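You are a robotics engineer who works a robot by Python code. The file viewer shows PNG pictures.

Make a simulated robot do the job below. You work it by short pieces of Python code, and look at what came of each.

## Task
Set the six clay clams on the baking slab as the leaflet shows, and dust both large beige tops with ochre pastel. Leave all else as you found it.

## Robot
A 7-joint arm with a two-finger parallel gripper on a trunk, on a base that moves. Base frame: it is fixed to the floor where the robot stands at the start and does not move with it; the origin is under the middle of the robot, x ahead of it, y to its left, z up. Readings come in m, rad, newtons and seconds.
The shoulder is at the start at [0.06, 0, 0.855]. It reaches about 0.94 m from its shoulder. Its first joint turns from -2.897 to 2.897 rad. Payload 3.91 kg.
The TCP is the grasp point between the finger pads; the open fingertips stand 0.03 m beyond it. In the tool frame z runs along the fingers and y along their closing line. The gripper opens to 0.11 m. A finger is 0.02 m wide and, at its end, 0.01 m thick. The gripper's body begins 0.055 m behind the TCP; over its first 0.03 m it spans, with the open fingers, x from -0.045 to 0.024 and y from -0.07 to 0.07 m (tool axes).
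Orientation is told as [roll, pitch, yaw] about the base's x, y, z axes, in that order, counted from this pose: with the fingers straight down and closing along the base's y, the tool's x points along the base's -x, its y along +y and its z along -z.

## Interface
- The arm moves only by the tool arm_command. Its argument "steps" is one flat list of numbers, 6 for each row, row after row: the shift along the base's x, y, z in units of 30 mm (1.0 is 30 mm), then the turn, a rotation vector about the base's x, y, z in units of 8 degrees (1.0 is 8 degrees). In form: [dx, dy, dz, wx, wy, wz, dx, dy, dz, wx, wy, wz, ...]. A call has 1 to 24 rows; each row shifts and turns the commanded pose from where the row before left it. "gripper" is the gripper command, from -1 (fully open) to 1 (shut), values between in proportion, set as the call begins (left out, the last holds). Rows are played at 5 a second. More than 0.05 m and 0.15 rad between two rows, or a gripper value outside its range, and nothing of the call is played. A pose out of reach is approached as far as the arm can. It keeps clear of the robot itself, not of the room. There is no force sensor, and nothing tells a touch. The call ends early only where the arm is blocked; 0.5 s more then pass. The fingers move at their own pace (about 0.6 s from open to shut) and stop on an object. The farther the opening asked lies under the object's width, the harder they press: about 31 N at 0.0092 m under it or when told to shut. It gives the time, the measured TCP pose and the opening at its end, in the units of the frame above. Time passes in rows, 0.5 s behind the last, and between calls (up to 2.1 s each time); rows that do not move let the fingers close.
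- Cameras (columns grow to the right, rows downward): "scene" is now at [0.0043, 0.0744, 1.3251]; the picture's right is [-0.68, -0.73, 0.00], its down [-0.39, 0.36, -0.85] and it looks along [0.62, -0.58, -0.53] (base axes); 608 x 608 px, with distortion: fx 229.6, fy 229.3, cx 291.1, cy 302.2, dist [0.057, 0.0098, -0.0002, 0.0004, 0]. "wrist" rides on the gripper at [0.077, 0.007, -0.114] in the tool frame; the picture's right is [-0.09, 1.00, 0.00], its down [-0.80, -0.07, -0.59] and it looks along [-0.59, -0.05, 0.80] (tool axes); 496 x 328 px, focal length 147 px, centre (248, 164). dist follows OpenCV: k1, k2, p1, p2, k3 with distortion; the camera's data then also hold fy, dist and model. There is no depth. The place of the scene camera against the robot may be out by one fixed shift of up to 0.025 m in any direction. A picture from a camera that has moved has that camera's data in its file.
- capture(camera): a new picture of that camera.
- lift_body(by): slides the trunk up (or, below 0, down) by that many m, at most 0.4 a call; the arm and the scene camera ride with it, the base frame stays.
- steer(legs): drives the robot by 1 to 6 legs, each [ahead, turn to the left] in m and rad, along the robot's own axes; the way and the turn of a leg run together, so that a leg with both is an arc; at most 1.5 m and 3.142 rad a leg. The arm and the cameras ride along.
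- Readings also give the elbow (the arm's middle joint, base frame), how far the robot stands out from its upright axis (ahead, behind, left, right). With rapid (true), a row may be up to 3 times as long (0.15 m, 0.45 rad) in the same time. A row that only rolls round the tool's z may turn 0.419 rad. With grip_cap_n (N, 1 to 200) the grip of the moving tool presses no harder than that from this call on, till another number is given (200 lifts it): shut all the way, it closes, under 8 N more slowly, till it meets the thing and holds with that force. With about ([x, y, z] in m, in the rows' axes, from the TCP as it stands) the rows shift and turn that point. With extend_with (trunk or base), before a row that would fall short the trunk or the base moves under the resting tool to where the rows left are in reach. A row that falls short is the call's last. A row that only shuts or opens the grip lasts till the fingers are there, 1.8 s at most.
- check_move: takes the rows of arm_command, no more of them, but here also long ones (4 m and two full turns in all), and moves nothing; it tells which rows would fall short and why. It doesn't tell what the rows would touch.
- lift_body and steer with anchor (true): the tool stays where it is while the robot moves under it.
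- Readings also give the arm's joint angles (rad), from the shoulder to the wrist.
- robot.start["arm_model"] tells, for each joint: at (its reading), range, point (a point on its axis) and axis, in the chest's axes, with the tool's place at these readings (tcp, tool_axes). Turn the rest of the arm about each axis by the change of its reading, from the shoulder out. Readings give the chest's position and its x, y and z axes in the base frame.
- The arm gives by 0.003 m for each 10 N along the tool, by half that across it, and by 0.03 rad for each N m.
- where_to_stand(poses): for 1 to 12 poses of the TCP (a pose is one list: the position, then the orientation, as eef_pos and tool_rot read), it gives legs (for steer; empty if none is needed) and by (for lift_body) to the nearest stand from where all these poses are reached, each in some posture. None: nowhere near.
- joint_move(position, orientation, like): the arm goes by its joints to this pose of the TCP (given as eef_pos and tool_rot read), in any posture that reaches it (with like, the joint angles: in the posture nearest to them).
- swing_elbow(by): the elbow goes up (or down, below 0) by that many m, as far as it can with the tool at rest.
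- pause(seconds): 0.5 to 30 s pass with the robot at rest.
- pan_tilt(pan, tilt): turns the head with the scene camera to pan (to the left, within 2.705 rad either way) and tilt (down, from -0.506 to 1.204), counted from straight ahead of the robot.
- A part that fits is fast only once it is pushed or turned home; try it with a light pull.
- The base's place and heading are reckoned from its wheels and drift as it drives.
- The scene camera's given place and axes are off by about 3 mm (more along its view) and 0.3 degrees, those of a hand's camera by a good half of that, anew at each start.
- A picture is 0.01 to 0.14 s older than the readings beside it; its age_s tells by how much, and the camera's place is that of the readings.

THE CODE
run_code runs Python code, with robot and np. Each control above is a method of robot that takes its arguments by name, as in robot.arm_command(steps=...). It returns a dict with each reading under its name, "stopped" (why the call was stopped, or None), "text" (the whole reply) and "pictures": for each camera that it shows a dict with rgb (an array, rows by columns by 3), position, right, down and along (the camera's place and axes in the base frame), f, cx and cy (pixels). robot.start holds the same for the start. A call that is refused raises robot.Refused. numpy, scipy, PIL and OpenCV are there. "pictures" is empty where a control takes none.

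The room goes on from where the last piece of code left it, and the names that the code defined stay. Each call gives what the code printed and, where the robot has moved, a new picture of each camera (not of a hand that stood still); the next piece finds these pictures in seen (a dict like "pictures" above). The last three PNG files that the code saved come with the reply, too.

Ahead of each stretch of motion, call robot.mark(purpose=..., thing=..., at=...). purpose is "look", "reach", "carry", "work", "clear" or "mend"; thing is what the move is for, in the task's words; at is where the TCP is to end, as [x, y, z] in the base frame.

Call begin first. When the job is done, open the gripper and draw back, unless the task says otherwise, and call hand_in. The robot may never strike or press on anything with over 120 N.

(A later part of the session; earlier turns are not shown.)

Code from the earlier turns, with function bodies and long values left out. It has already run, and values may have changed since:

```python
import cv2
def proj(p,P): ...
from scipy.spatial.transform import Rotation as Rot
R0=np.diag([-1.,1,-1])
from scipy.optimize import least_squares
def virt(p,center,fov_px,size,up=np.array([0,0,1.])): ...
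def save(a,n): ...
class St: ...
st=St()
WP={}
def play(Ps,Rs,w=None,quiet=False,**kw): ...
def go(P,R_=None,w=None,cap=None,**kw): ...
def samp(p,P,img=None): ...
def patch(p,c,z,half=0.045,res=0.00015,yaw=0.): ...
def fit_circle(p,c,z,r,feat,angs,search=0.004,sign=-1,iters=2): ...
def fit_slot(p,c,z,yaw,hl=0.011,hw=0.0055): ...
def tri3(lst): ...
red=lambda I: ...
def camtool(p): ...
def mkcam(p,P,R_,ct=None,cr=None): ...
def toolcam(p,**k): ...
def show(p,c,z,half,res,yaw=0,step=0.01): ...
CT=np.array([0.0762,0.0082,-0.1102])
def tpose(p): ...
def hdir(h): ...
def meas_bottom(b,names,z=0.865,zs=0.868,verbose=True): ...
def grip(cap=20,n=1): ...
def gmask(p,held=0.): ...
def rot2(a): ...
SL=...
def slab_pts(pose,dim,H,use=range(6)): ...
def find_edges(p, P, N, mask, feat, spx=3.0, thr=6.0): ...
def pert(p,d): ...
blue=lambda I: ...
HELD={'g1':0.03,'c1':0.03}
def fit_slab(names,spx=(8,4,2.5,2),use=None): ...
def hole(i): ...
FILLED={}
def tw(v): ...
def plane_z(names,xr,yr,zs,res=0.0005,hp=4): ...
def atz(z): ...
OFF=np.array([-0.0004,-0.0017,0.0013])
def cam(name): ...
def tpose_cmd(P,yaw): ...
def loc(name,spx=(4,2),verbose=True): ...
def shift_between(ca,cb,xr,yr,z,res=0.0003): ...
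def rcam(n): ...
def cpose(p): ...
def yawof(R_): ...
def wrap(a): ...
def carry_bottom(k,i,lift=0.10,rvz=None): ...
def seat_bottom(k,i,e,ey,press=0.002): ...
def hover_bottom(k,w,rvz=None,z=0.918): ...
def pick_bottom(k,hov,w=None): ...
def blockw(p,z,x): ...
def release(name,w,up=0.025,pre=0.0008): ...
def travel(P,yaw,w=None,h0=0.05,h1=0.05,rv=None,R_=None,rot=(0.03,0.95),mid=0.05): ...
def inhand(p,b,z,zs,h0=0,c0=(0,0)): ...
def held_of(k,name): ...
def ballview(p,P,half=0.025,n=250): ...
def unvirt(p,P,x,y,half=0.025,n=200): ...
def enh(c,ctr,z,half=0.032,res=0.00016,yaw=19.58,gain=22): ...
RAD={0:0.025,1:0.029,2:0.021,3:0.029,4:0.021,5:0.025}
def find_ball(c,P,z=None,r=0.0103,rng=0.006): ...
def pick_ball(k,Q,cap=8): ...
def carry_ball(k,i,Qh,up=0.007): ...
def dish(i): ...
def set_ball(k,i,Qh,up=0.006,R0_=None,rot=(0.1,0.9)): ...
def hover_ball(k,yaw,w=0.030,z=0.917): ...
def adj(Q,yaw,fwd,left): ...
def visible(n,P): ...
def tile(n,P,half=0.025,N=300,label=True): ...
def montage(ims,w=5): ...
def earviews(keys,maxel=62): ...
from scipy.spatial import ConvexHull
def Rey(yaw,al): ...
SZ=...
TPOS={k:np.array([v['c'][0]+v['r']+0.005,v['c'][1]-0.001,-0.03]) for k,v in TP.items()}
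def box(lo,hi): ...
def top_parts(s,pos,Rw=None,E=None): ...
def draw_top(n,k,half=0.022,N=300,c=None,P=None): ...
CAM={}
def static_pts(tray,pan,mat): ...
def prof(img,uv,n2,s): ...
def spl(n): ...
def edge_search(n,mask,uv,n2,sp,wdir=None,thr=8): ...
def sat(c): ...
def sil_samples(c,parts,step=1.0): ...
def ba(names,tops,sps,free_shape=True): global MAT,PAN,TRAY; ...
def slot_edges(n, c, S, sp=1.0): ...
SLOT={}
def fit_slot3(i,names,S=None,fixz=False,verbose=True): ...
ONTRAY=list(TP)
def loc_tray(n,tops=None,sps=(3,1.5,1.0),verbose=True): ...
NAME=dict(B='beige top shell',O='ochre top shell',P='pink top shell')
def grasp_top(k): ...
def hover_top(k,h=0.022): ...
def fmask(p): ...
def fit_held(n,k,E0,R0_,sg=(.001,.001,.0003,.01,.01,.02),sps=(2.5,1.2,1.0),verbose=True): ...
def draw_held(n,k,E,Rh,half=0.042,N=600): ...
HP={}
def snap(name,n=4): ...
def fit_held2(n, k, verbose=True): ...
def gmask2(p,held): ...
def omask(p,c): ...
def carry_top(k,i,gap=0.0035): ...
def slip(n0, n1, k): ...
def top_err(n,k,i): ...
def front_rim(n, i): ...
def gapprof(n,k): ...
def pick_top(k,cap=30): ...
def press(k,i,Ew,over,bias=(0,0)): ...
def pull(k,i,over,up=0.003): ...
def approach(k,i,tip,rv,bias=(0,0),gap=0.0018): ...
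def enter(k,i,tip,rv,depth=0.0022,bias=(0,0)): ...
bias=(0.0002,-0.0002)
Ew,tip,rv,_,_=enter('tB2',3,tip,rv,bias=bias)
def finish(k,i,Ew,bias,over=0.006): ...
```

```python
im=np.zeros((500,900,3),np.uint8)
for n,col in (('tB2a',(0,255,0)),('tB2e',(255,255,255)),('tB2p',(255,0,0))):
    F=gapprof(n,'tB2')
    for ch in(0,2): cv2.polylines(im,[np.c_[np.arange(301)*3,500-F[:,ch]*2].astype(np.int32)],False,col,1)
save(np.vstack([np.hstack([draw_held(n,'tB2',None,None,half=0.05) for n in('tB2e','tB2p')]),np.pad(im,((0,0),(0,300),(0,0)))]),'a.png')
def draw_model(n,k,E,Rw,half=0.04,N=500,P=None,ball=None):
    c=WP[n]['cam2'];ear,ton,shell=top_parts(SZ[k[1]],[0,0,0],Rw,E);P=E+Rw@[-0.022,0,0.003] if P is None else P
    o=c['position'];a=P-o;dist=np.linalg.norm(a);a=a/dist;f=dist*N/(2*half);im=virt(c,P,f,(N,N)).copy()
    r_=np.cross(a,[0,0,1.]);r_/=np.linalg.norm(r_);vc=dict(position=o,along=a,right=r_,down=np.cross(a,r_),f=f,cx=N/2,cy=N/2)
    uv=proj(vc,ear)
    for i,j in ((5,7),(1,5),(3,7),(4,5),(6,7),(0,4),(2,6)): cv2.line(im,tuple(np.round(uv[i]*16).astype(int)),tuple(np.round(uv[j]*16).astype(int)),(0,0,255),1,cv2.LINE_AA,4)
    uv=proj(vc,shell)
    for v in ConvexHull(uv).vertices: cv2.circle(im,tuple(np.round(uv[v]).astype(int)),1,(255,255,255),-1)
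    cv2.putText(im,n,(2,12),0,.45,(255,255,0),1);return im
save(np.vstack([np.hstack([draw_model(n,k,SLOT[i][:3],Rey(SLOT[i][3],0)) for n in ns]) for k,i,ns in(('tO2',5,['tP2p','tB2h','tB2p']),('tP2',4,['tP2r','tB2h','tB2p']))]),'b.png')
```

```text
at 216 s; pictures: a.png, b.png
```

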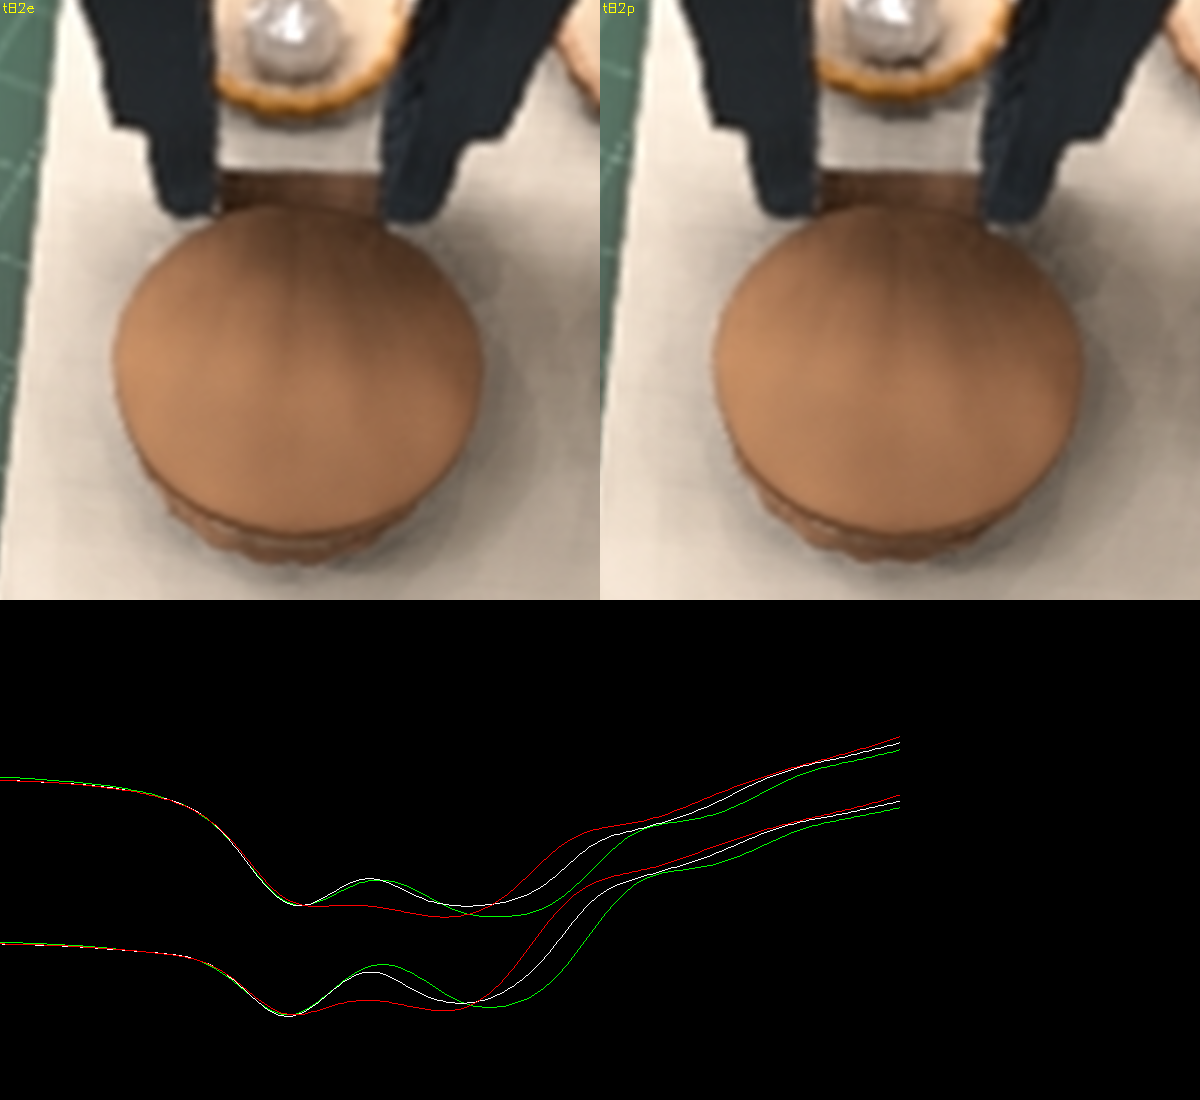

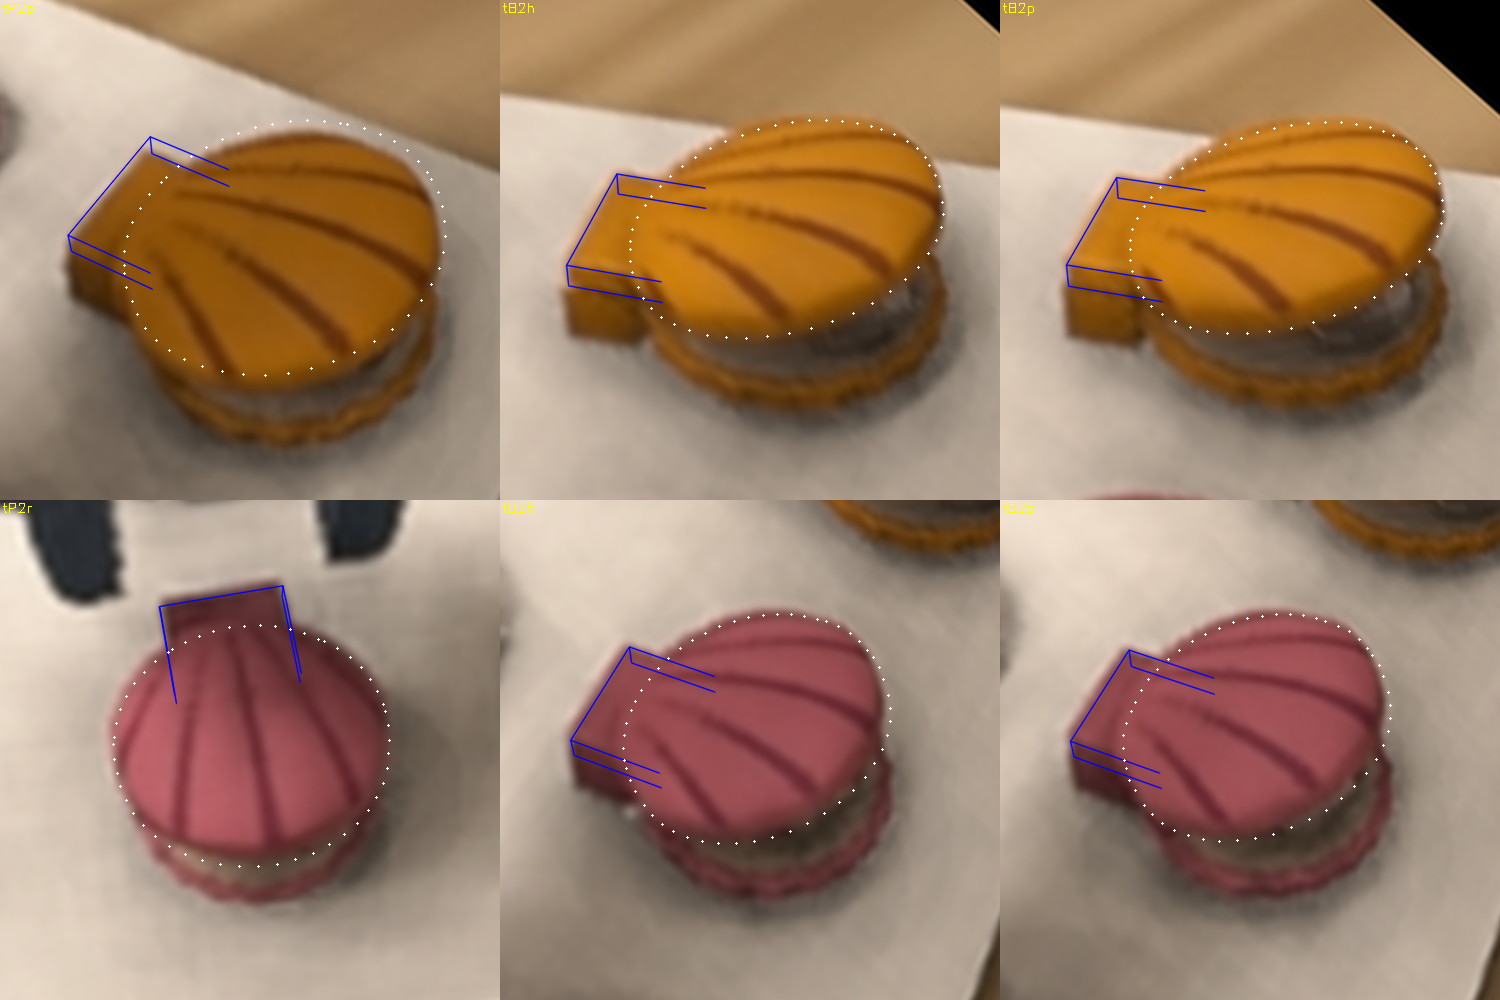

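```python
PLACED={5:'tO2',4:'tP2'}
def loc(name,spx=(4,2,1.5),verbose=True):
    p=WP[name];P1,R1=tpose(p);P2,R2=cpose(p)
    if P1[2]-p['Pc'][2]>0.0035: P2=np.r_[P2[:2],0.5*(P1[2]+p['P'][2]+0.0008)];R2=R1
    c=mkcam(p,P2,R2);m=omask(p,c);d=np.zeros(6)
    P,N,T=slab_pts(SL['pose'],SL['dim'],SL['H'],[i for i in range(6) if i not in FILLED]);op=[i for i in range(6) if i not in PLACED and i!=p.get('slot',-1)]
    for sp in spx:
        c1=pert(c,d);q,n2,ok=find_edges(c1,P,N,m,blue,sp);X=[P[ok]];Q=[q[ok]];NN=[n2[ok]]
        if sp<3:
            for i in op:
                pts,q,n2,ok=slot_edges(name,c1,SLOT[i],1.0)
                if ok.sum()>=14: X.append(pts(SLOT[i])[ok][::2]);Q.append(q[ok][::2]);NN.append(n2[ok][::2])
        X,Q,NN=map(np.concatenate,(X,Q,NN))
        f=lambda d:np.r_[((proj(pert(c,d),X)-Q)*NN).sum(1)/0.3,d/np.array([.0012]*2+[.002]+[.002]*3)*0.6]
        o=least_squares(f,d,loss='cauchy' if sp<3 else 'soft_l1',x_scale=1e-3);d=o.x
    c2=pert(c,d);Rt=Rot.from_rotvec(d[3:]).as_matrix()@R2;Pt=c2['position']-Rt@CT
    p['cam2']=c2;p['Pt']=Pt;p['Rt']=Rt
    if verbose: print('loc',name,'n',len(X),'res',np.round(np.median(np.abs(o.fun[:-6]))*.3,2),'TCP',np.round(Pt,4),'-cmd-OFF',np.round((Pt-p['Pc']-OFF)*1000,1),'rpy',np.round(Rot.from_matrix(Rt@R0.T).as_euler('xyz',degrees=True),2))
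    return Pt,Rt
for k,i,ns in (('tO2',5,['e','p','u','g2','p2','u2']),('tP2',4,['e','p','u']),('tB2',3,['a','e','p'])):
    PLACED={j:v for j,v in((5,'tO2'),(4,'tP2')) if j>i}
    for s_ in ns: WP[k+s_]['slot']=i;Pt,Rt=loc(k+s_);print('      root z',round((Pt[2]+HP[k][0][2]-SLOT[i][2])*1000,2))
PLACED={5:'tO2',4:'tP2'}
for c0,r0 in (([0.770,0.0755],0.0135),([0.690,0.078],0.0115)):
    L=[]
    for n in('tP2v','tP2o','tB2v','tB2o','tB2g'):
        if c0[0]<0.7 and n[1]=='P': continue
        if not visible(n,[*c0,0.866]): continue
        c,r_,e=fit_circle(CAM[n],c0,0.866,r0,lambda I:I.sum(-1),np.degrees(np.arctan2(*(CAM[n]['position'][:2]-c0)[::-1]))+np.linspace(-80,80,30),search=0.004);print(n,np.round(c,4),round(r_,4),round(e,5))
save(np.hstack([show(CAM[n],[0.770,0.0755],0.866,0.025,0.00012) for n in('tP2v','tB2v','tB2o')]),'a.png')
```

```text
loc tO2e n 111 res 0.11 TCP [ 0.7145 -0.5478  0.9167] -cmd-OFF [ 0.7 -0.3  0.7] rpy [-0.1  -0.04 19.05]
      root z 8.03
loc tO2p n 108 res 0.11 TCP [ 0.714  -0.5476  0.9099] -cmd-OFF [ 0.3 -0.5  6.4] rpy [-0.33  0.09 19.08]
      root z 1.19
loc tO2u n 110 res 0.12 TCP [ 0.7139 -0.5477  0.9129] -cmd-OFF [ 0.1 -0.6  1.2] rpy [-0.18 -0.04 19.05]
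      root z 4.2
loc tO2g2 n 106 res 0.06 TCP [ 0.7144 -0.5479  0.9116] -cmd-OFF [ 0.4 -1.4  1.4] rpy [-0.16  0.04 19.06]
      root z 2.87
loc tO2p2 n 109 res 0.12 TCP [ 0.7144 -0.5477  0.9112] -cmd-OFF [ 0.4 -1.2 10. ] rpy [-0.6   0.06 19.06]
      root z 2.47
loc tO2u2 n 110 res 0.11 TCP [ 0.7147 -0.5468  0.9141] -cmd-OFF [ 0.8 -0.3  0.9] rpy [-0.17  0.03 19.08]
      root z 5.41
loc tP2e n 87 res 0.11 TCP [ 0.6824 -0.4679  0.9174] -cmd-OFF [0.1 0.7 1.2] rpy [-0.19  0.06 19.65]
      root z 8.91
loc tP2p n 86 res 0.12 TCP [ 0.6822 -0.4684  0.9096] -cmd-OFF [ 0.   0.3 10.5] rpy [-0.5   0.04 19.69]
      root z 1.17
loc tP2u n 87 res 0.11 TCP [ 0.6822 -0.4681  0.9113] -cmd-OFF [0.  0.6 1.1] rpy [-0.1   0.04 19.64]
      root z 2.84
loc tB2a n 71 res 0.11 TCP [ 0.6602 -0.3861  0.9215] -cmd-OFF [-0.8  0.   1.7] rpy [-0.13 -0.1  19.57]
      root z 13.21
loc tB2e n 71 res 0.11 TCP [ 0.66   -0.3862  0.9159] -cmd-OFF [-0.8  0.   1. ] rpy [-0.09 -0.09 19.52]
      root z 7.59
loc tB2p n 73 res 0.02 TCP [ 0.6601 -0.3862  0.9096] -cmd-OFF [-0.6  0.1  8.3] rpy [-0.29 -0.1  19.48]
      root z 1.36
tP2v [0.7674 0.0753] 0.0146 0.00022
tP2o [0.7679 0.0755] 0.015 0.00022
tB2v [0.7699 0.0766] 0.0151 0.0001
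tB2o [0.7699 0.0766] 0.0151 0.0001
tB2g [0.77   0.0767] 0.015 9e-05
at 216 s; pictures: a.png
```

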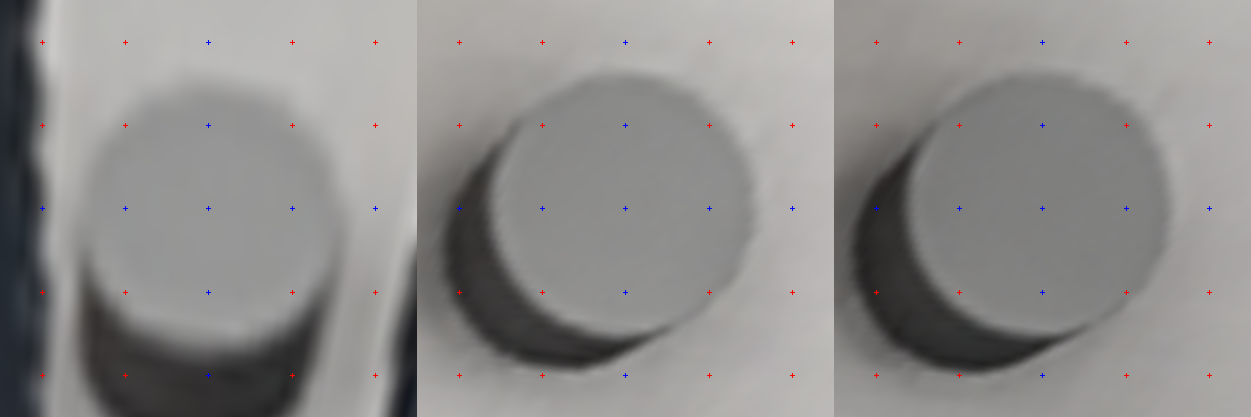

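```python
PLACED={5:'tO2'}
for n in('tP2h','tP2a','tP2e','tP2u'): WP[n]['slot']=4;loc(n,verbose=False)
PLACED={5:'tO2',4:'tP2'}
for n in('tO2r','tP2r','tB2h'): loc(n,verbose=False)
def fit_placed(k,i,names,verbose=True):
    s=SZ[k[1]];d=np.array([0,0,0.0006,0,0,0]);S=SLOT[i];Rs=Rey(S[3],0)
    parts=lambda d:top_parts(s,[0,0,0],Rs@Rot.from_rotvec(d[3:]).as_matrix(),S[:3]+Rs@d[:3])
    for sp in(1.5,1.0,1.0):
        pa=parts(d);V=np.concatenate(pa);OB=[]
        for n in names:
            c=WP[n]['cam2'];Sm=sil_samples(c,pa)
            if Sm is None: continue
            I,J,T,N,K=Sm;q,ok,ci,co=edge_search(n,gmask(WP[n],0),proj(c,V[I]*(1-T)+V[J]*T),N,sp,None,thr=8);ok&=(sat(ci)>sat(co)+0.15)&(K!=1)&(co.sum(1)>ci.sum(1))
            OB.append((c,I[ok],J[ok],T[ok],N[ok],q[ok],np.where(K[ok]==2,0.6,1)))
        def f(d):
            V=np.concatenate(parts(d));return np.concatenate([((proj(c,V[I]*(1-T)+V[J]*T)-q)*N).sum(1)*w/0.35 for c,I,J,T,N,q,w in OB]+[d/np.array([.001,.001,.002,.05,.05,.05])])
        o=least_squares(f,d,loss='soft_l1',x_scale=[1e-3]*3+[1e-2]*3);d=o.x
    if verbose: print(k,'root mm',np.round(d[:3]*1000,2),'rot deg',np.round(np.degrees(d[3:]),1),'n',len(o.fun),'res',np.round(np.median(np.abs(o.fun))*.35,2))
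    return S[:3]+Rs@d[:3],Rs@Rot.from_rotvec(d[3:]).as_matrix()
fit_placed('tO2',5,['tO2r','tP2h','tP2e','tP2r','tB2h','tB2a','tB2e'])
fit_placed('tP2',4,['tP2r','tB2h','tB2a','tB2e'])
def zoom(n,P,half=0.014,N=450,gain=1.6):
    c=WP[n]['cam2'];return np.clip(virt(c,P,np.linalg.norm(P-c['position'])*N/(2*half),(N,N)).astype(float)*gain,0,255).astype(np.uint8)
save(np.vstack([np.hstack([zoom(n,SLOT[i][:3]+Rey(SLOT[i][3],0)@[0,RAD[i]/2,-0.002]) for n in('tB2h','tB2e','tB2p')]) for i in(5,4)]),'a.png')
```

```text
tO2 root mm [-0.25  1.09  1.29] rot deg [-0.4  0.4 -0.3] n 374 res 0.12
tP2 root mm [0.65 0.49 1.17] rot deg [-0.9 -0.   0.1] n 198 res 0.08
at 216 s; pictures: a.png
```

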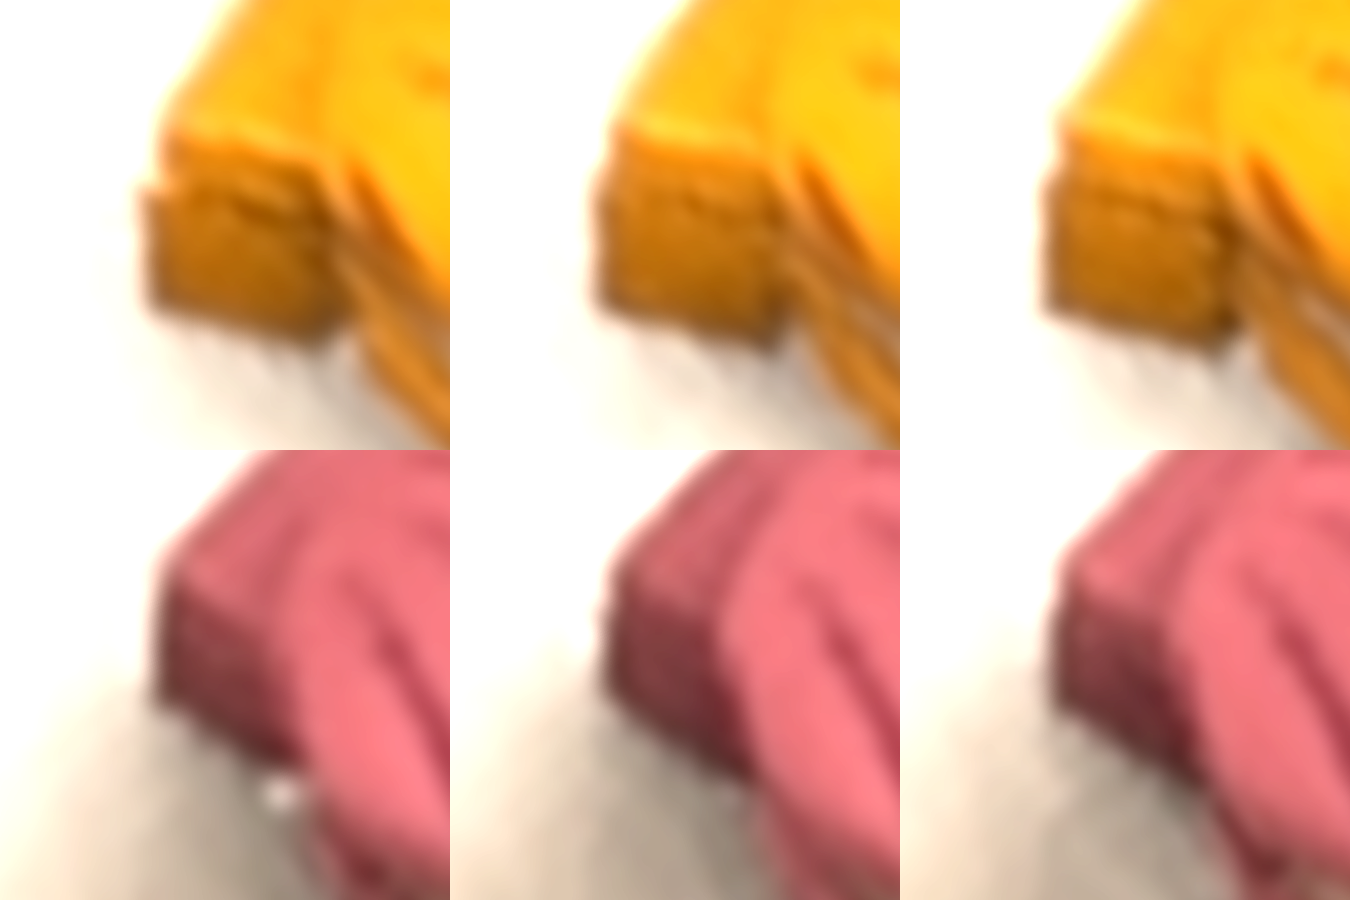

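```python
def let_go(k,i):
    p=WP[k+'p'];give=p['Pt'][2]-p['Pc'][2]-OFF[2]
    robot.mark(purpose="clear", thing=NAME[k[1]], at=[float(x) for x in st.P+[0,0,0.03]])
    P=st.P+[0,0,give-0.0017];w=2*SZ[k[1]][3]+0.008
    play([P],[st.R],quiet=True)
    play([P,P,P+[0,0,0.002],P+[0,0,0.012],P+[0,0,0.025]],[st.R]*5,w=w,quiet=True);FILLED[i]=(RAD[i],0.897);PLACED[i]=k
    p=snap(k+'r');loc(k+'r');save(np.hstack([draw_held(k+'p',k,None,None,half=0.05),draw_held(k+'r',k,None,None,half=0.05)]),'b.png')
_top_err=top_err
def top_err(n,k,i):
    WP[n]['slot']=i;return _top_err(n,k,i)
let_go('tB2',3)
for i in (0,1,2): fit_slot3(i,['tB2r'],SLOT[i],True)
hover_top('tO1')
```

```text
loc tB2r n 89 res 0.11 TCP [ 0.6604 -0.3858  0.9339] -cmd-OFF [-0.4  0.5  1. ] rpy [-0.05  0.21 19.53]
2 ['tB2r'] rel [25.19  0.73] z 0.8744 yaw 20.8 size [ 5. 13.]
t 222.5 n 17 eef [0.7962, 0.235, 0.9218] err mm [-0.4  2.5  0.9] mrad [-6.  7. -5.] w 0.0348 q [-0.429, 0.593, 0.354, 1.663, -0.527, 0.791, 1.075] stop None
loc_tray tO1v 253 d [-1.1  1.4  0.4 -0.7  0.4  0.8] res 0.1 TCP [0.7954 0.2335 0.9226]
hand frame offset to grasp mm [  0.7  -2.8 -22.6] rot mrad [-2.8  0.2 -1.9]
at 222 s; pictures: scene, wrist, b.png, a.png
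```

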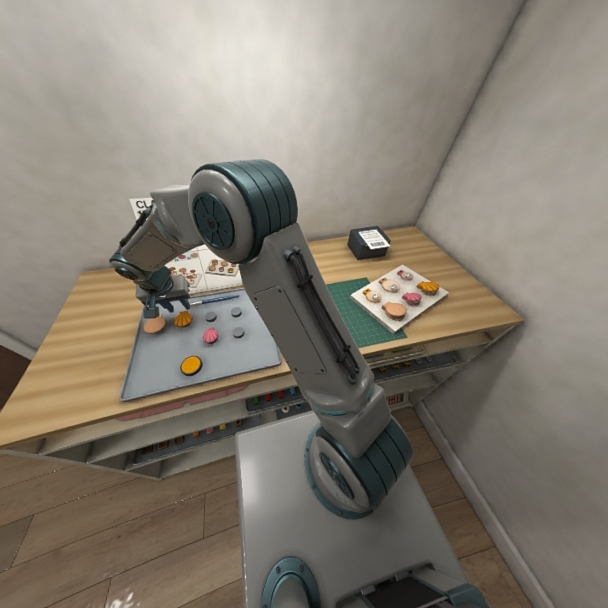

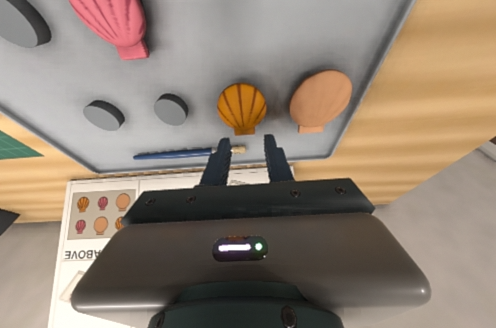

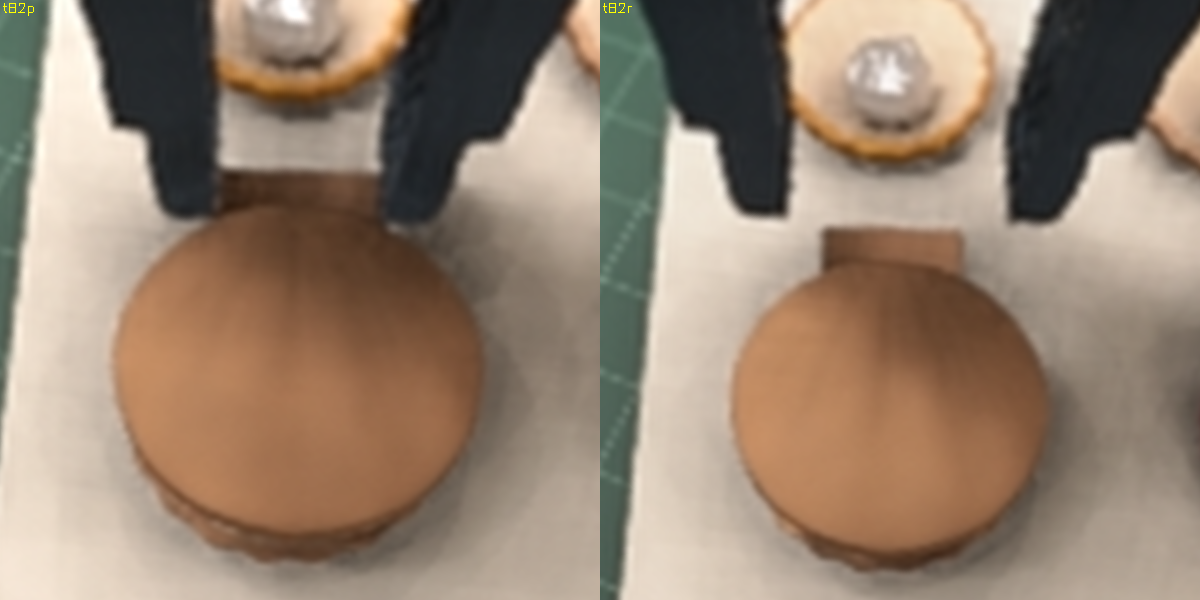

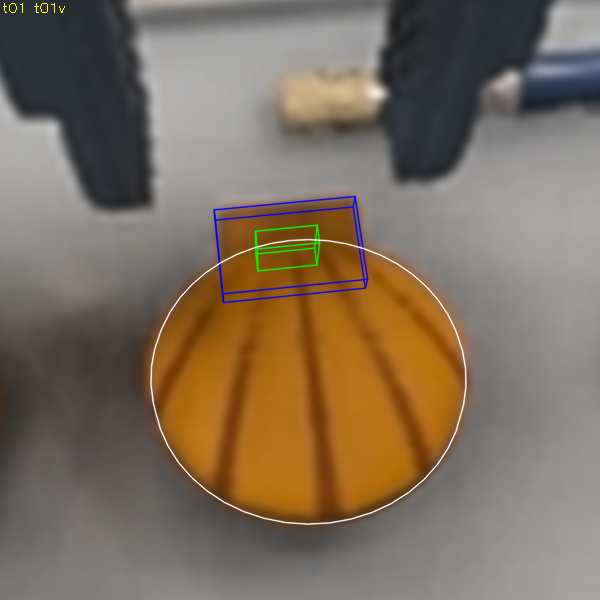

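```python
pick_top('tO1')
Ew,tip,rv,_,_=carry_top('tO1',0)
for i in (1,2): fit_slot3(i,['tO1h'],SLOT[i],True)
```

```text
t 223.5 n 3 eef [0.8026, 0.2299, 0.9038] err mm [-0.3  0.4  4.6] mrad [-5.  7. -2.] w 0.0348 q [-0.431, 0.627, 0.337, 1.67, -0.545, 0.745, 1.082] stop None
loc_tray tO1o 239 d [-1.   0.6 -0.1  1.2 -0.9 -0.3] res 0.1 TCP [0.8016 0.2297 0.9013]
at grasp, hand frame mm [-0.  -0.9  0.4]
t 224.0 n 1 eef [0.8027, 0.2301, 0.9035] err mm [-0.2  0.6  4.3] mrad [-5.  7. -2.] w 0.0239 q [-0.431, 0.627, 0.335, 1.67, -0.545, 0.745, 1.084] stop None
loc_tray tO1g 169 d [-1.   0.5 -0.2  1.6 -1.4 -0.2] res 0.11 TCP [0.8017 0.2297 0.9012]
predicted in hand [ -5.61   0.87 -34.76] [0.02 0.1  0.08] w 0.0239
   predicted ear edge -1.44
   ear edge mm [[-1.4, -1.45], [-1.45, -1.6]] face shift fwd,left mm [ 0.12 -0.17] turn -0.9 cc 0.99
t 228.1 n 18 eef [0.7364, -0.3559, 0.9221] err mm [-0.   0.1  0.9] mrad [-3.  5. -6.] w 0.0239 q [0.777, 0.471, 0.298, 1.834, -0.178, 0.862, -0.744] stop None
loc tO1h n 80 res 0.1 TCP [ 0.7355 -0.3569  0.9232] -cmd-OFF [-0.5  0.8  0.7] rpy [ 0.06  0.13 18.89]
   ear edge mm [[-1.45, -1.6], [-1.6, -1.65]] face shift fwd,left mm [-0.37  0.06] turn 0.1 cc 0.91
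   slot frame: root [-0.55  1.52 14.03] tip [-0.6   1.53  3.53] rot [ 0.07  0.23 -0.4 ]
1 ['tO1h'] rel [32.57 -0.37] z 0.8747 yaw 18.6 size [ 4.3 12.6]
2 ['tO1h'] rel [24.69  0.97] z 0.8744 yaw 19.2 size [ 4.6 12.6]
at 228 s; pictures: scene, wrist, a.png
```

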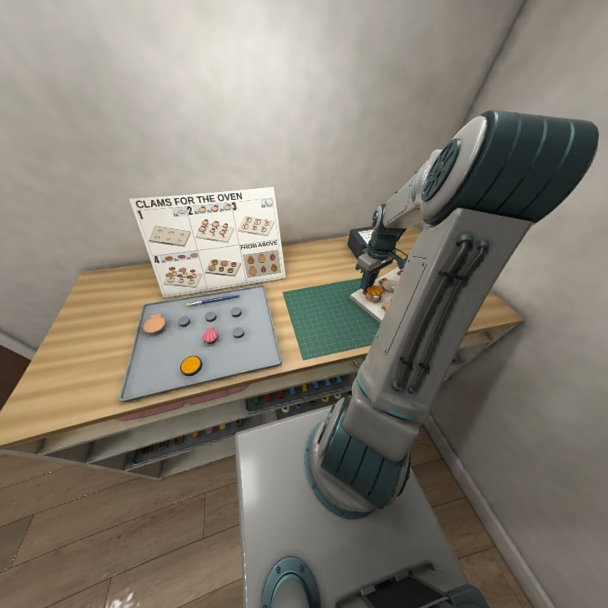

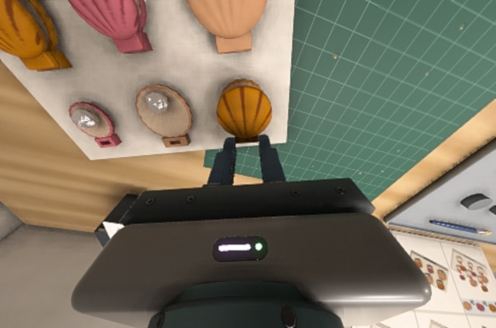

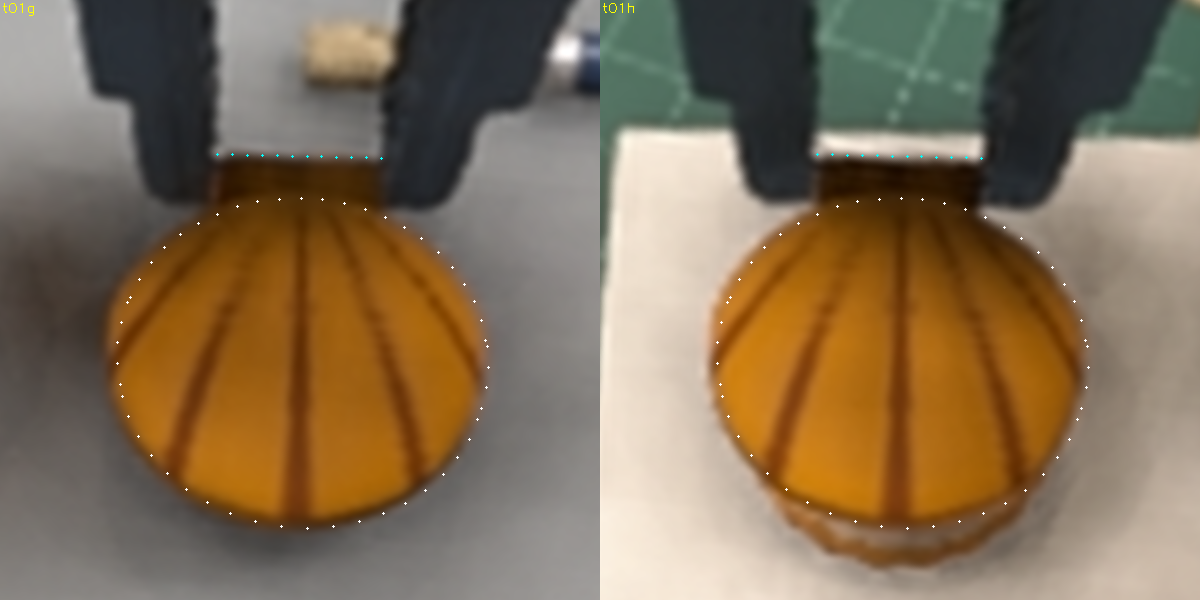

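```python
HP['tO1']=(HP['tO1'][0]+[-0.0001,0,0],Rot.from_rotvec([0,0.1,-0.7],degrees=True).as_matrix())
Ew,tip,rv,_,_=top_err('tO1h','tO1',0)
bias=(0.0,0.0)
Ew,tip,rv,_,_=approach('tO1',0,tip,rv,bias)
assert np.abs(tip[:2]-bias).max()<0.001
z0=tip[2];Ew,tip,rv,_,_=enter('tO1',0,tip,rv,bias=bias)
assert tip[2]<-0.0013
rp=press('tO1',0,Ew-[0,0,0.0012],0.005,bias)
assert rp[0][2]<0.002
let_go('tO1',0)
hover_top('tP1')
```

```text
loc tO1h n 80 res 0.1 TCP [ 0.7355 -0.3569  0.9232] -cmd-OFF [-0.5  0.8  0.7] rpy [ 0.06  0.13 18.89]
   ear edge mm [[-1.45, -1.6], [-1.6, -1.65]] face shift fwd,left mm [-0.37  0.06] turn 0.1 cc 0.91
   slot frame: root [-0.65  1.52 14.03] tip [-0.7   1.54  3.53] rot [ 0.07  0.23 -1.5 ]
t 228.5 n 1 eef [0.7358, -0.3574, 0.9207] err mm [-1.5 -0.8  1.3] mrad [-4.  5. -1.] w 0.0239 q [0.782, 0.476, 0.304, 1.831, -0.182, 0.862, -0.768] stop None
loc tO1a n 79 res 0.11 TCP [ 0.7363 -0.3583  0.9222] -cmd-OFF [-0.6 -0.   1.5] rpy [ 0.05  0.16 20.4 ]
   ear edge mm [[-1.45, -1.6], [-1.6, -1.65]] face shift fwd,left mm [-0.29  0.05] turn 0.08 cc 0.9
   slot frame: root [-0.34 -0.31 13.06] tip [-0.38 -0.3   2.55] rot [0.05 0.26 0.02]
t 229.4 n 2 eef [0.7372, -0.3552, 0.916] err mm [-0.3  1.1  1.3] mrad [-4.  5. -3.] w 0.0239 q [0.777, 0.483, 0.3, 1.836, -0.185, 0.85, -0.763] stop None
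loc tO1e n 80 res 0.11 TCP [ 0.7367 -0.3574  0.9172] -cmd-OFF [-0.4  0.6  1.2] rpy [ 0.06  0.13 20.38]
   ear edge mm [[-1.45, -1.6], [-1.6, -1.65]] face shift fwd,left mm [-0.23  0.04] turn 0.14 cc 0.92
   slot frame: root [0.33 0.46 7.99] tip [ 0.29  0.47 -2.51] rot [ 0.06  0.23 -0.01]
t 230.3 n 4 eef [0.7367, -0.3572, 0.9096] err mm [-0.7 -0.5  6.7] mrad [-6.  9. -5.] w 0.0239 q [0.773, 0.497, 0.295, 1.838, -0.192, 0.836, -0.757] stop None
loc tO1p n 82 res 0.1 TCP [ 0.7369 -0.3579  0.9102] -cmd-OFF [-0.1  0.5  6. ] rpy [ 0.03  0.28 20.31]
   ear edge mm [[-1.45, -1.6], [-1.55, -1.65]] face shift fwd,left mm [0.04 0.03] turn 0.38 cc 0.96
   slot frame: root [ 0.3  -0.07  1.02] tip [ 0.23 -0.07 -9.48] rot [ 0.03  0.38 -0.07]
   front rim 0.0
loc tO1r n 88 res 0.12 TCP [ 0.7374 -0.3572  0.9352] -cmd-OFF [0.4 1.2 1.8] rpy [ 0.04  0.19 20.34]
t 235.7 n 14 eef [0.7052, 0.1575, 0.9221] err mm [0.1 0.1 1.7] mrad [-0.  4. -3.] w 0.0307 q [-0.257, 0.337, 0.518, 2.14, -0.78, 0.585, 1.391] stop None
loc_tray tP1v 187 d [-1.4  0.1 -0.6  0.9 -3.2  0.5] res 0.09 TCP [0.7037 0.1571 0.9219]
hand frame offset to grasp mm [  1.   -1.3 -22.6] rot mrad [ 0.4 -3.7 -3.3]
at 236 s; pictures: scene, wrist, b.png, a.png
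```

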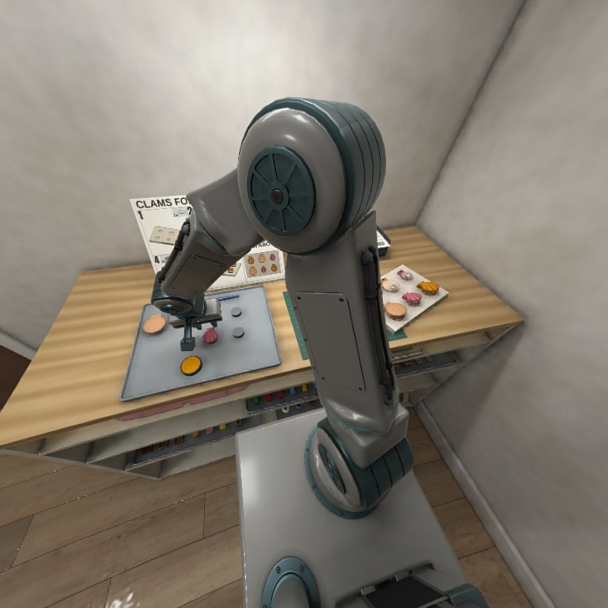

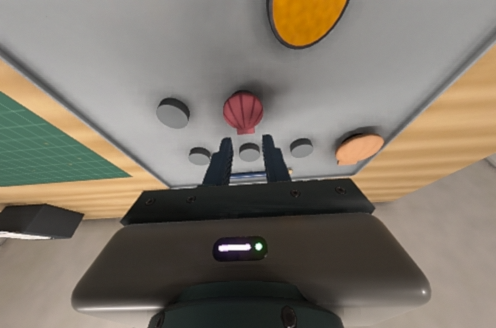

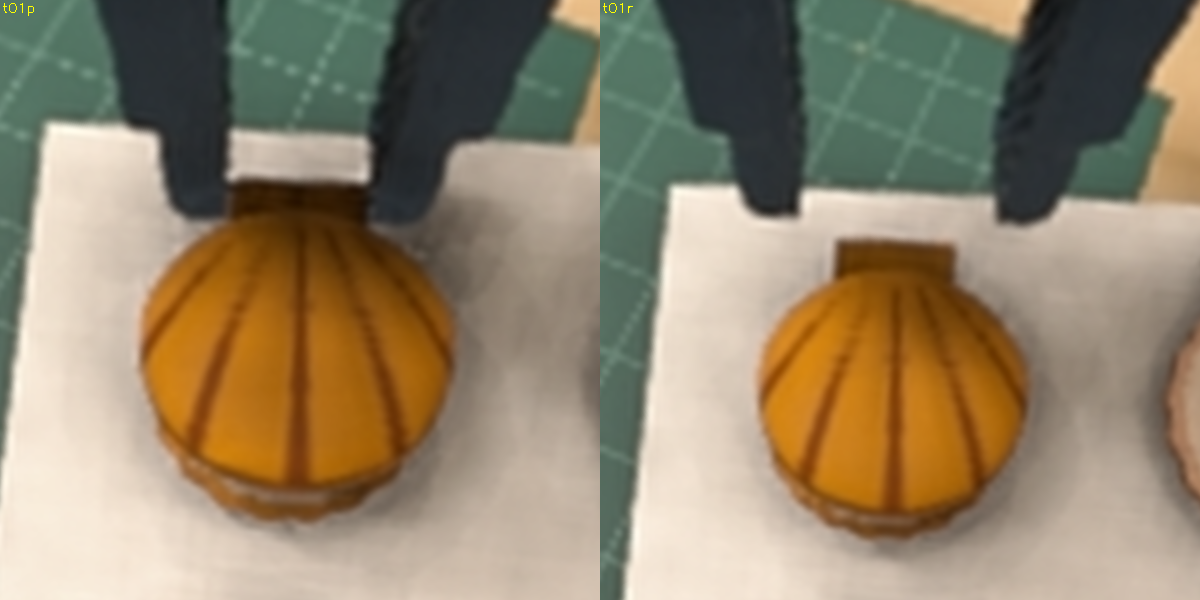

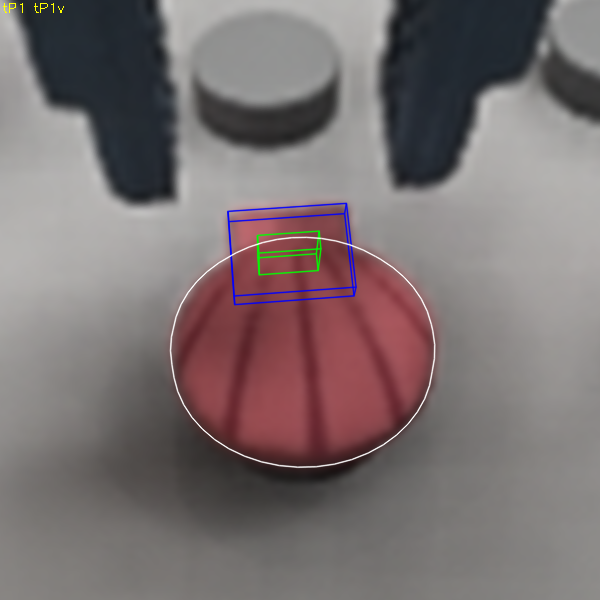

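```python
def pick_top(k,cap=30):
    G,Re=grasp_top(k);d=G-WP[k+'v']['Pt'];assert np.abs((Re.T@d)[:2]).max()<0.005
    d=Re@((Re.T@d)*[0.6,0.7,1]+[0,0,0.0002])
    go(st.P+d,via=[st.P+d+0.013*Re[:,2]],vmax=0.011);p=snap(k+'o');Pt,Rt=loc_tray(k+'o');e=Re.T@(Pt-G);print('at grasp, hand frame mm',np.round(e*1000,1))
    if abs(e[2])>0.0009 or abs(e[1])>0.0014 or e[0]<-0.0011:
        play([st.P-Re@e],[st.R]);p=snap(k+'o');Pt,Rt=loc_tray(k+'o');e=Re.T@(Pt-G);print('at grasp, hand frame mm',np.round(e*1000,1))
    r=grip(cap);ONTRAY.remove(k);HELD[k+'g']=0.065;p=snap(k+'g');Pt,Rt=loc_tray(k+'g');H=Rt@R0;s=SZ[k[1]]
    E0=H.T@(np.r_[TPOS[k][:2],s[0]]-Pt);Rh=H.T@Re;rv=Rot.from_matrix(Rh).as_rotvec(degrees=True);print('predicted in hand',np.round(E0*1000,2),np.round(rv,2),'w',r['grip_width'])
    eg=E0+Rh@[s[2],0,s[4]];print('   predicted ear edge',np.round((-CT[0]+(eg[0]+CT[0])*(0.1102+0.0297)/(0.1102-eg[2]))*1000,2));slip(k+'o',k+'g',k)
    HP[k]=(E0*[1,0,1]+[0,-0.0001,0],Rot.from_rotvec([0,rv[1],rv[2]-0.7*np.degrees((E0[1]+0.0001)/-s[8])],degrees=True).as_matrix())
    assert abs(r['grip_width']-2*s[3]+0.0008)<0.0012
pick_top('tP1')
Ew,tip,rv,_,_=carry_top('tP1',2)
fit_slot3(2,['tO1h','tO1e','tO1r'],SLOT[2],True);fit_slot3(1,['tP1h'],SLOT[1],True)
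```

```text
t 236.6 n 3 eef [0.7142, 0.1567, 0.9019] err mm [1.  0.5 2.4] mrad [-0.  4. -3.] w 0.0307 q [-0.286, 0.386, 0.473, 2.14, -0.85, 0.545, 1.445] stop None
loc_tray tP1o 149 d [-1.4  0.1 -0.7  1.7 -2.7  2.7] res 0.1 TCP [0.7119 0.156  0.9005]
at grasp, hand frame mm [-0.4  0.5 -0.4]
t 237.2 n 1 eef [0.7143, 0.1566, 0.902] err mm [1.1 0.4 2.5] mrad [-0.  4. -3.] w 0.0198 q [-0.286, 0.386, 0.473, 2.138, -0.85, 0.545, 1.445] stop None
loc_tray tP1g 98 d [-1.5 -0.2 -0.6  2.1 -2.7  1.5] res 0.07 TCP [0.7118 0.1555 0.9006]
predicted in hand [ -6.16  -0.16 -34.29] [-0.09  0.17  0.18] w 0.0198
   predicted ear edge -1.55
   ear edge mm [[-1.7, -1.9], [-1.55, -1.65]] face shift fwd,left mm [ 0.17 -0.05] turn 0.99 cc 0.94
t 241.7 n 20 eef [0.7896, -0.5157, 0.9214] err mm [-0.9  1.5  0.7] mrad [-6.  2. -5.] w 0.0198 q [0.904, 0.817, 0.342, 1.227, -0.274, 1.14, -0.915] stop None
loc tP1h n 57 res 0.12 TCP [ 0.7901 -0.5185  0.9232] -cmd-OFF [-0.   0.3  1.1] rpy [-0.15 -0.03 19.85]
   ear edge mm [[-1.55, -1.65], [-1.8, -1.75]] face shift fwd,left mm [0.06 0.16] turn 0.87 cc 0.87
   slot frame: root [-0.12  0.77 14.44] tip [-0.14  0.74  3.94] rot [-0.15  0.14 -0.21]
2 ['tO1h', 'tO1e', 'tO1r'] rel [24.7   0.95] z 0.8744 yaw 18.8 size [ 4.6 12.5]
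1 ['tP1h'] rel [32.67 -0.58] z 0.8747 yaw 22.6 size [ 4.3 12.6]
at 242 s; pictures: scene, wrist, a.png
```

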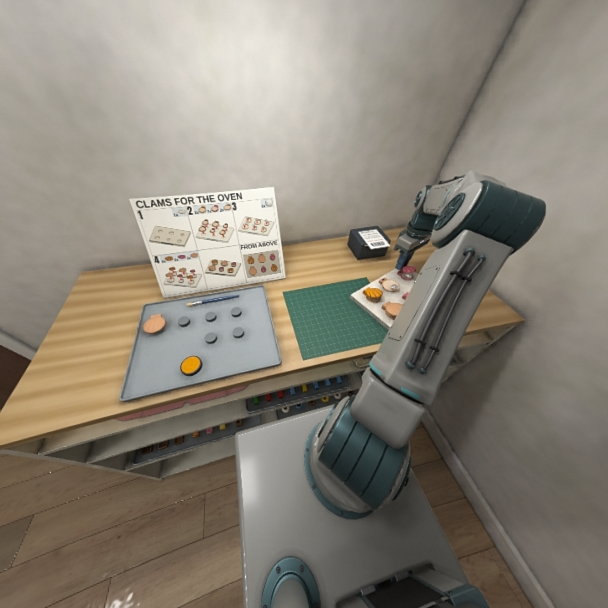

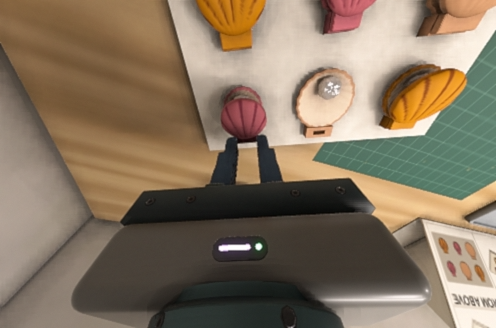

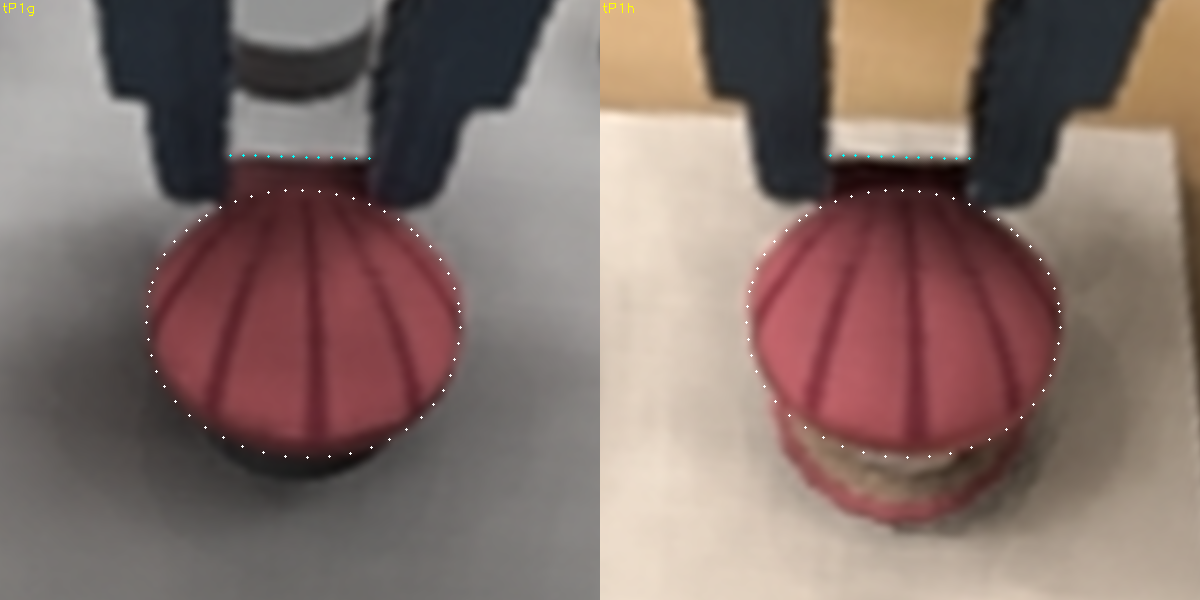

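```python
HP['tP1']=(HP['tP1'][0],Rot.from_rotvec([0,0.17,1.0],degrees=True).as_matrix())
Ew,tip,rv,_,_=top_err('tP1h','tP1',2)
bias=(0.0001,-0.0001)
Ew,tip,rv,_,_=approach('tP1',2,tip,rv,bias)
assert np.abs(tip[:2]-bias).max()<0.001
Ew,tip,rv,_,_=enter('tP1',2,tip,rv,bias=bias)
assert tip[2]<-0.0013
rp=press('tP1',2,Ew-[0,0,0.0012],0.005,bias)
assert rp[0][2]<0.002
let_go('tP1',2)
hover_top('tB1')
```

```text
loc tP1h n 57 res 0.12 TCP [ 0.7901 -0.5185  0.9232] -cmd-OFF [-0.   0.3  1.1] rpy [-0.15 -0.03 19.85]
   ear edge mm [[-1.55, -1.65], [-1.8, -1.75]] face shift fwd,left mm [0.06 0.16] turn 0.87 cc 0.87
   slot frame: root [-0.12  0.77 14.44] tip [-0.14  0.74  3.94] rot [-0.15  0.14  0.53]
t 242.2 n 1 eef [0.7882, -0.5183, 0.9188] err mm [-2.6 -0.7  0.2] mrad [-5.  4. -2.] w 0.0198 q [0.902, 0.82, 0.34, 1.223, -0.272, 1.138, -0.908] stop None
loc tP1a n 57 res 0.11 TCP [ 0.7901 -0.5198  0.9211] -cmd-OFF [-0.4 -0.6  1.2] rpy [-1.800e-01  1.000e-02  1.929e+01]
   ear edge mm [[-1.55, -1.65], [-1.8, -1.75]] face shift fwd,left mm [0.1  0.14] turn 0.82 cc 0.88
   slot frame: root [-0.59 -0.41 12.4 ] tip [-0.63 -0.44  1.9 ] rot [-0.18  0.19 -0.04]
t 242.9 n 2 eef [0.7912, -0.5165, 0.9177] err mm [-0.   0.7  3.2] mrad [-7.  3. -3.] w 0.0198 q [0.901, 0.826, 0.339, 1.227, -0.274, 1.129, -0.906] stop None
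loc tP1e n 56 res 0.1 TCP [ 0.7911 -0.5189  0.9177] -cmd-OFF [ 0.2 -0.   1.9] rpy [-0.36 -0.02 19.32]
   ear edge mm [[-1.55, -1.65], [-1.75, -1.7]] face shift fwd,left mm [0.14 0.13] turn 0.65 cc 0.89
   slot frame: root [0.7  0.01 8.96] tip [ 0.67 -0.05 -1.54] rot [-0.36  0.16 -0.01]
t 243.9 n 4 eef [0.7897, -0.5182, 0.91] err mm [-1.2 -0.8  8.3] mrad [-12.   0.  -2.] w 0.0198 q [0.899, 0.834, 0.333, 1.232, -0.279, 1.11, -0.904] stop None
loc tP1p n 57 res 0.09 TCP [ 0.7904 -0.5198  0.9104] -cmd-OFF [-0.2 -0.8  7.3] rpy [-0.62  0.15 19.31]
   ear edge mm [[-1.55, -1.65], [-1.7, -1.7]] face shift fwd,left mm [0.16 0.12] turn 0.31 cc 0.92
   slot frame: root [-0.38 -0.76  1.66] tip [-0.44 -0.87 -8.84] rot [-0.61  0.33 -0.02]
   front rim 0.2
loc tP1r n 63 res 0.12 TCP [ 0.7913 -0.5186  0.9353] -cmd-OFF [0.8 0.5 1.7] rpy [-0.19 -0.03 19.36]
t 250.8 n 21 eef [0.8047, 0.3104, 0.9233] err mm [-0. -0.  2.] mrad [-1.  4. -5.] w 0.0389 q [-0.536, 0.737, 0.379, 1.4, -0.518, 0.948, 1.112] stop None
loc_tray tB1v 116 d [-0.8  0.4 -0.9  0.8 -1.   0.7] res 0.09 TCP [0.8036 0.3101 0.9228]
hand frame offset to grasp mm [  0.7  -1.3 -22.4] rot mrad [ 0.6 -1.1 -3.7]
at 251 s; pictures: scene, wrist, b.png, a.png
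```

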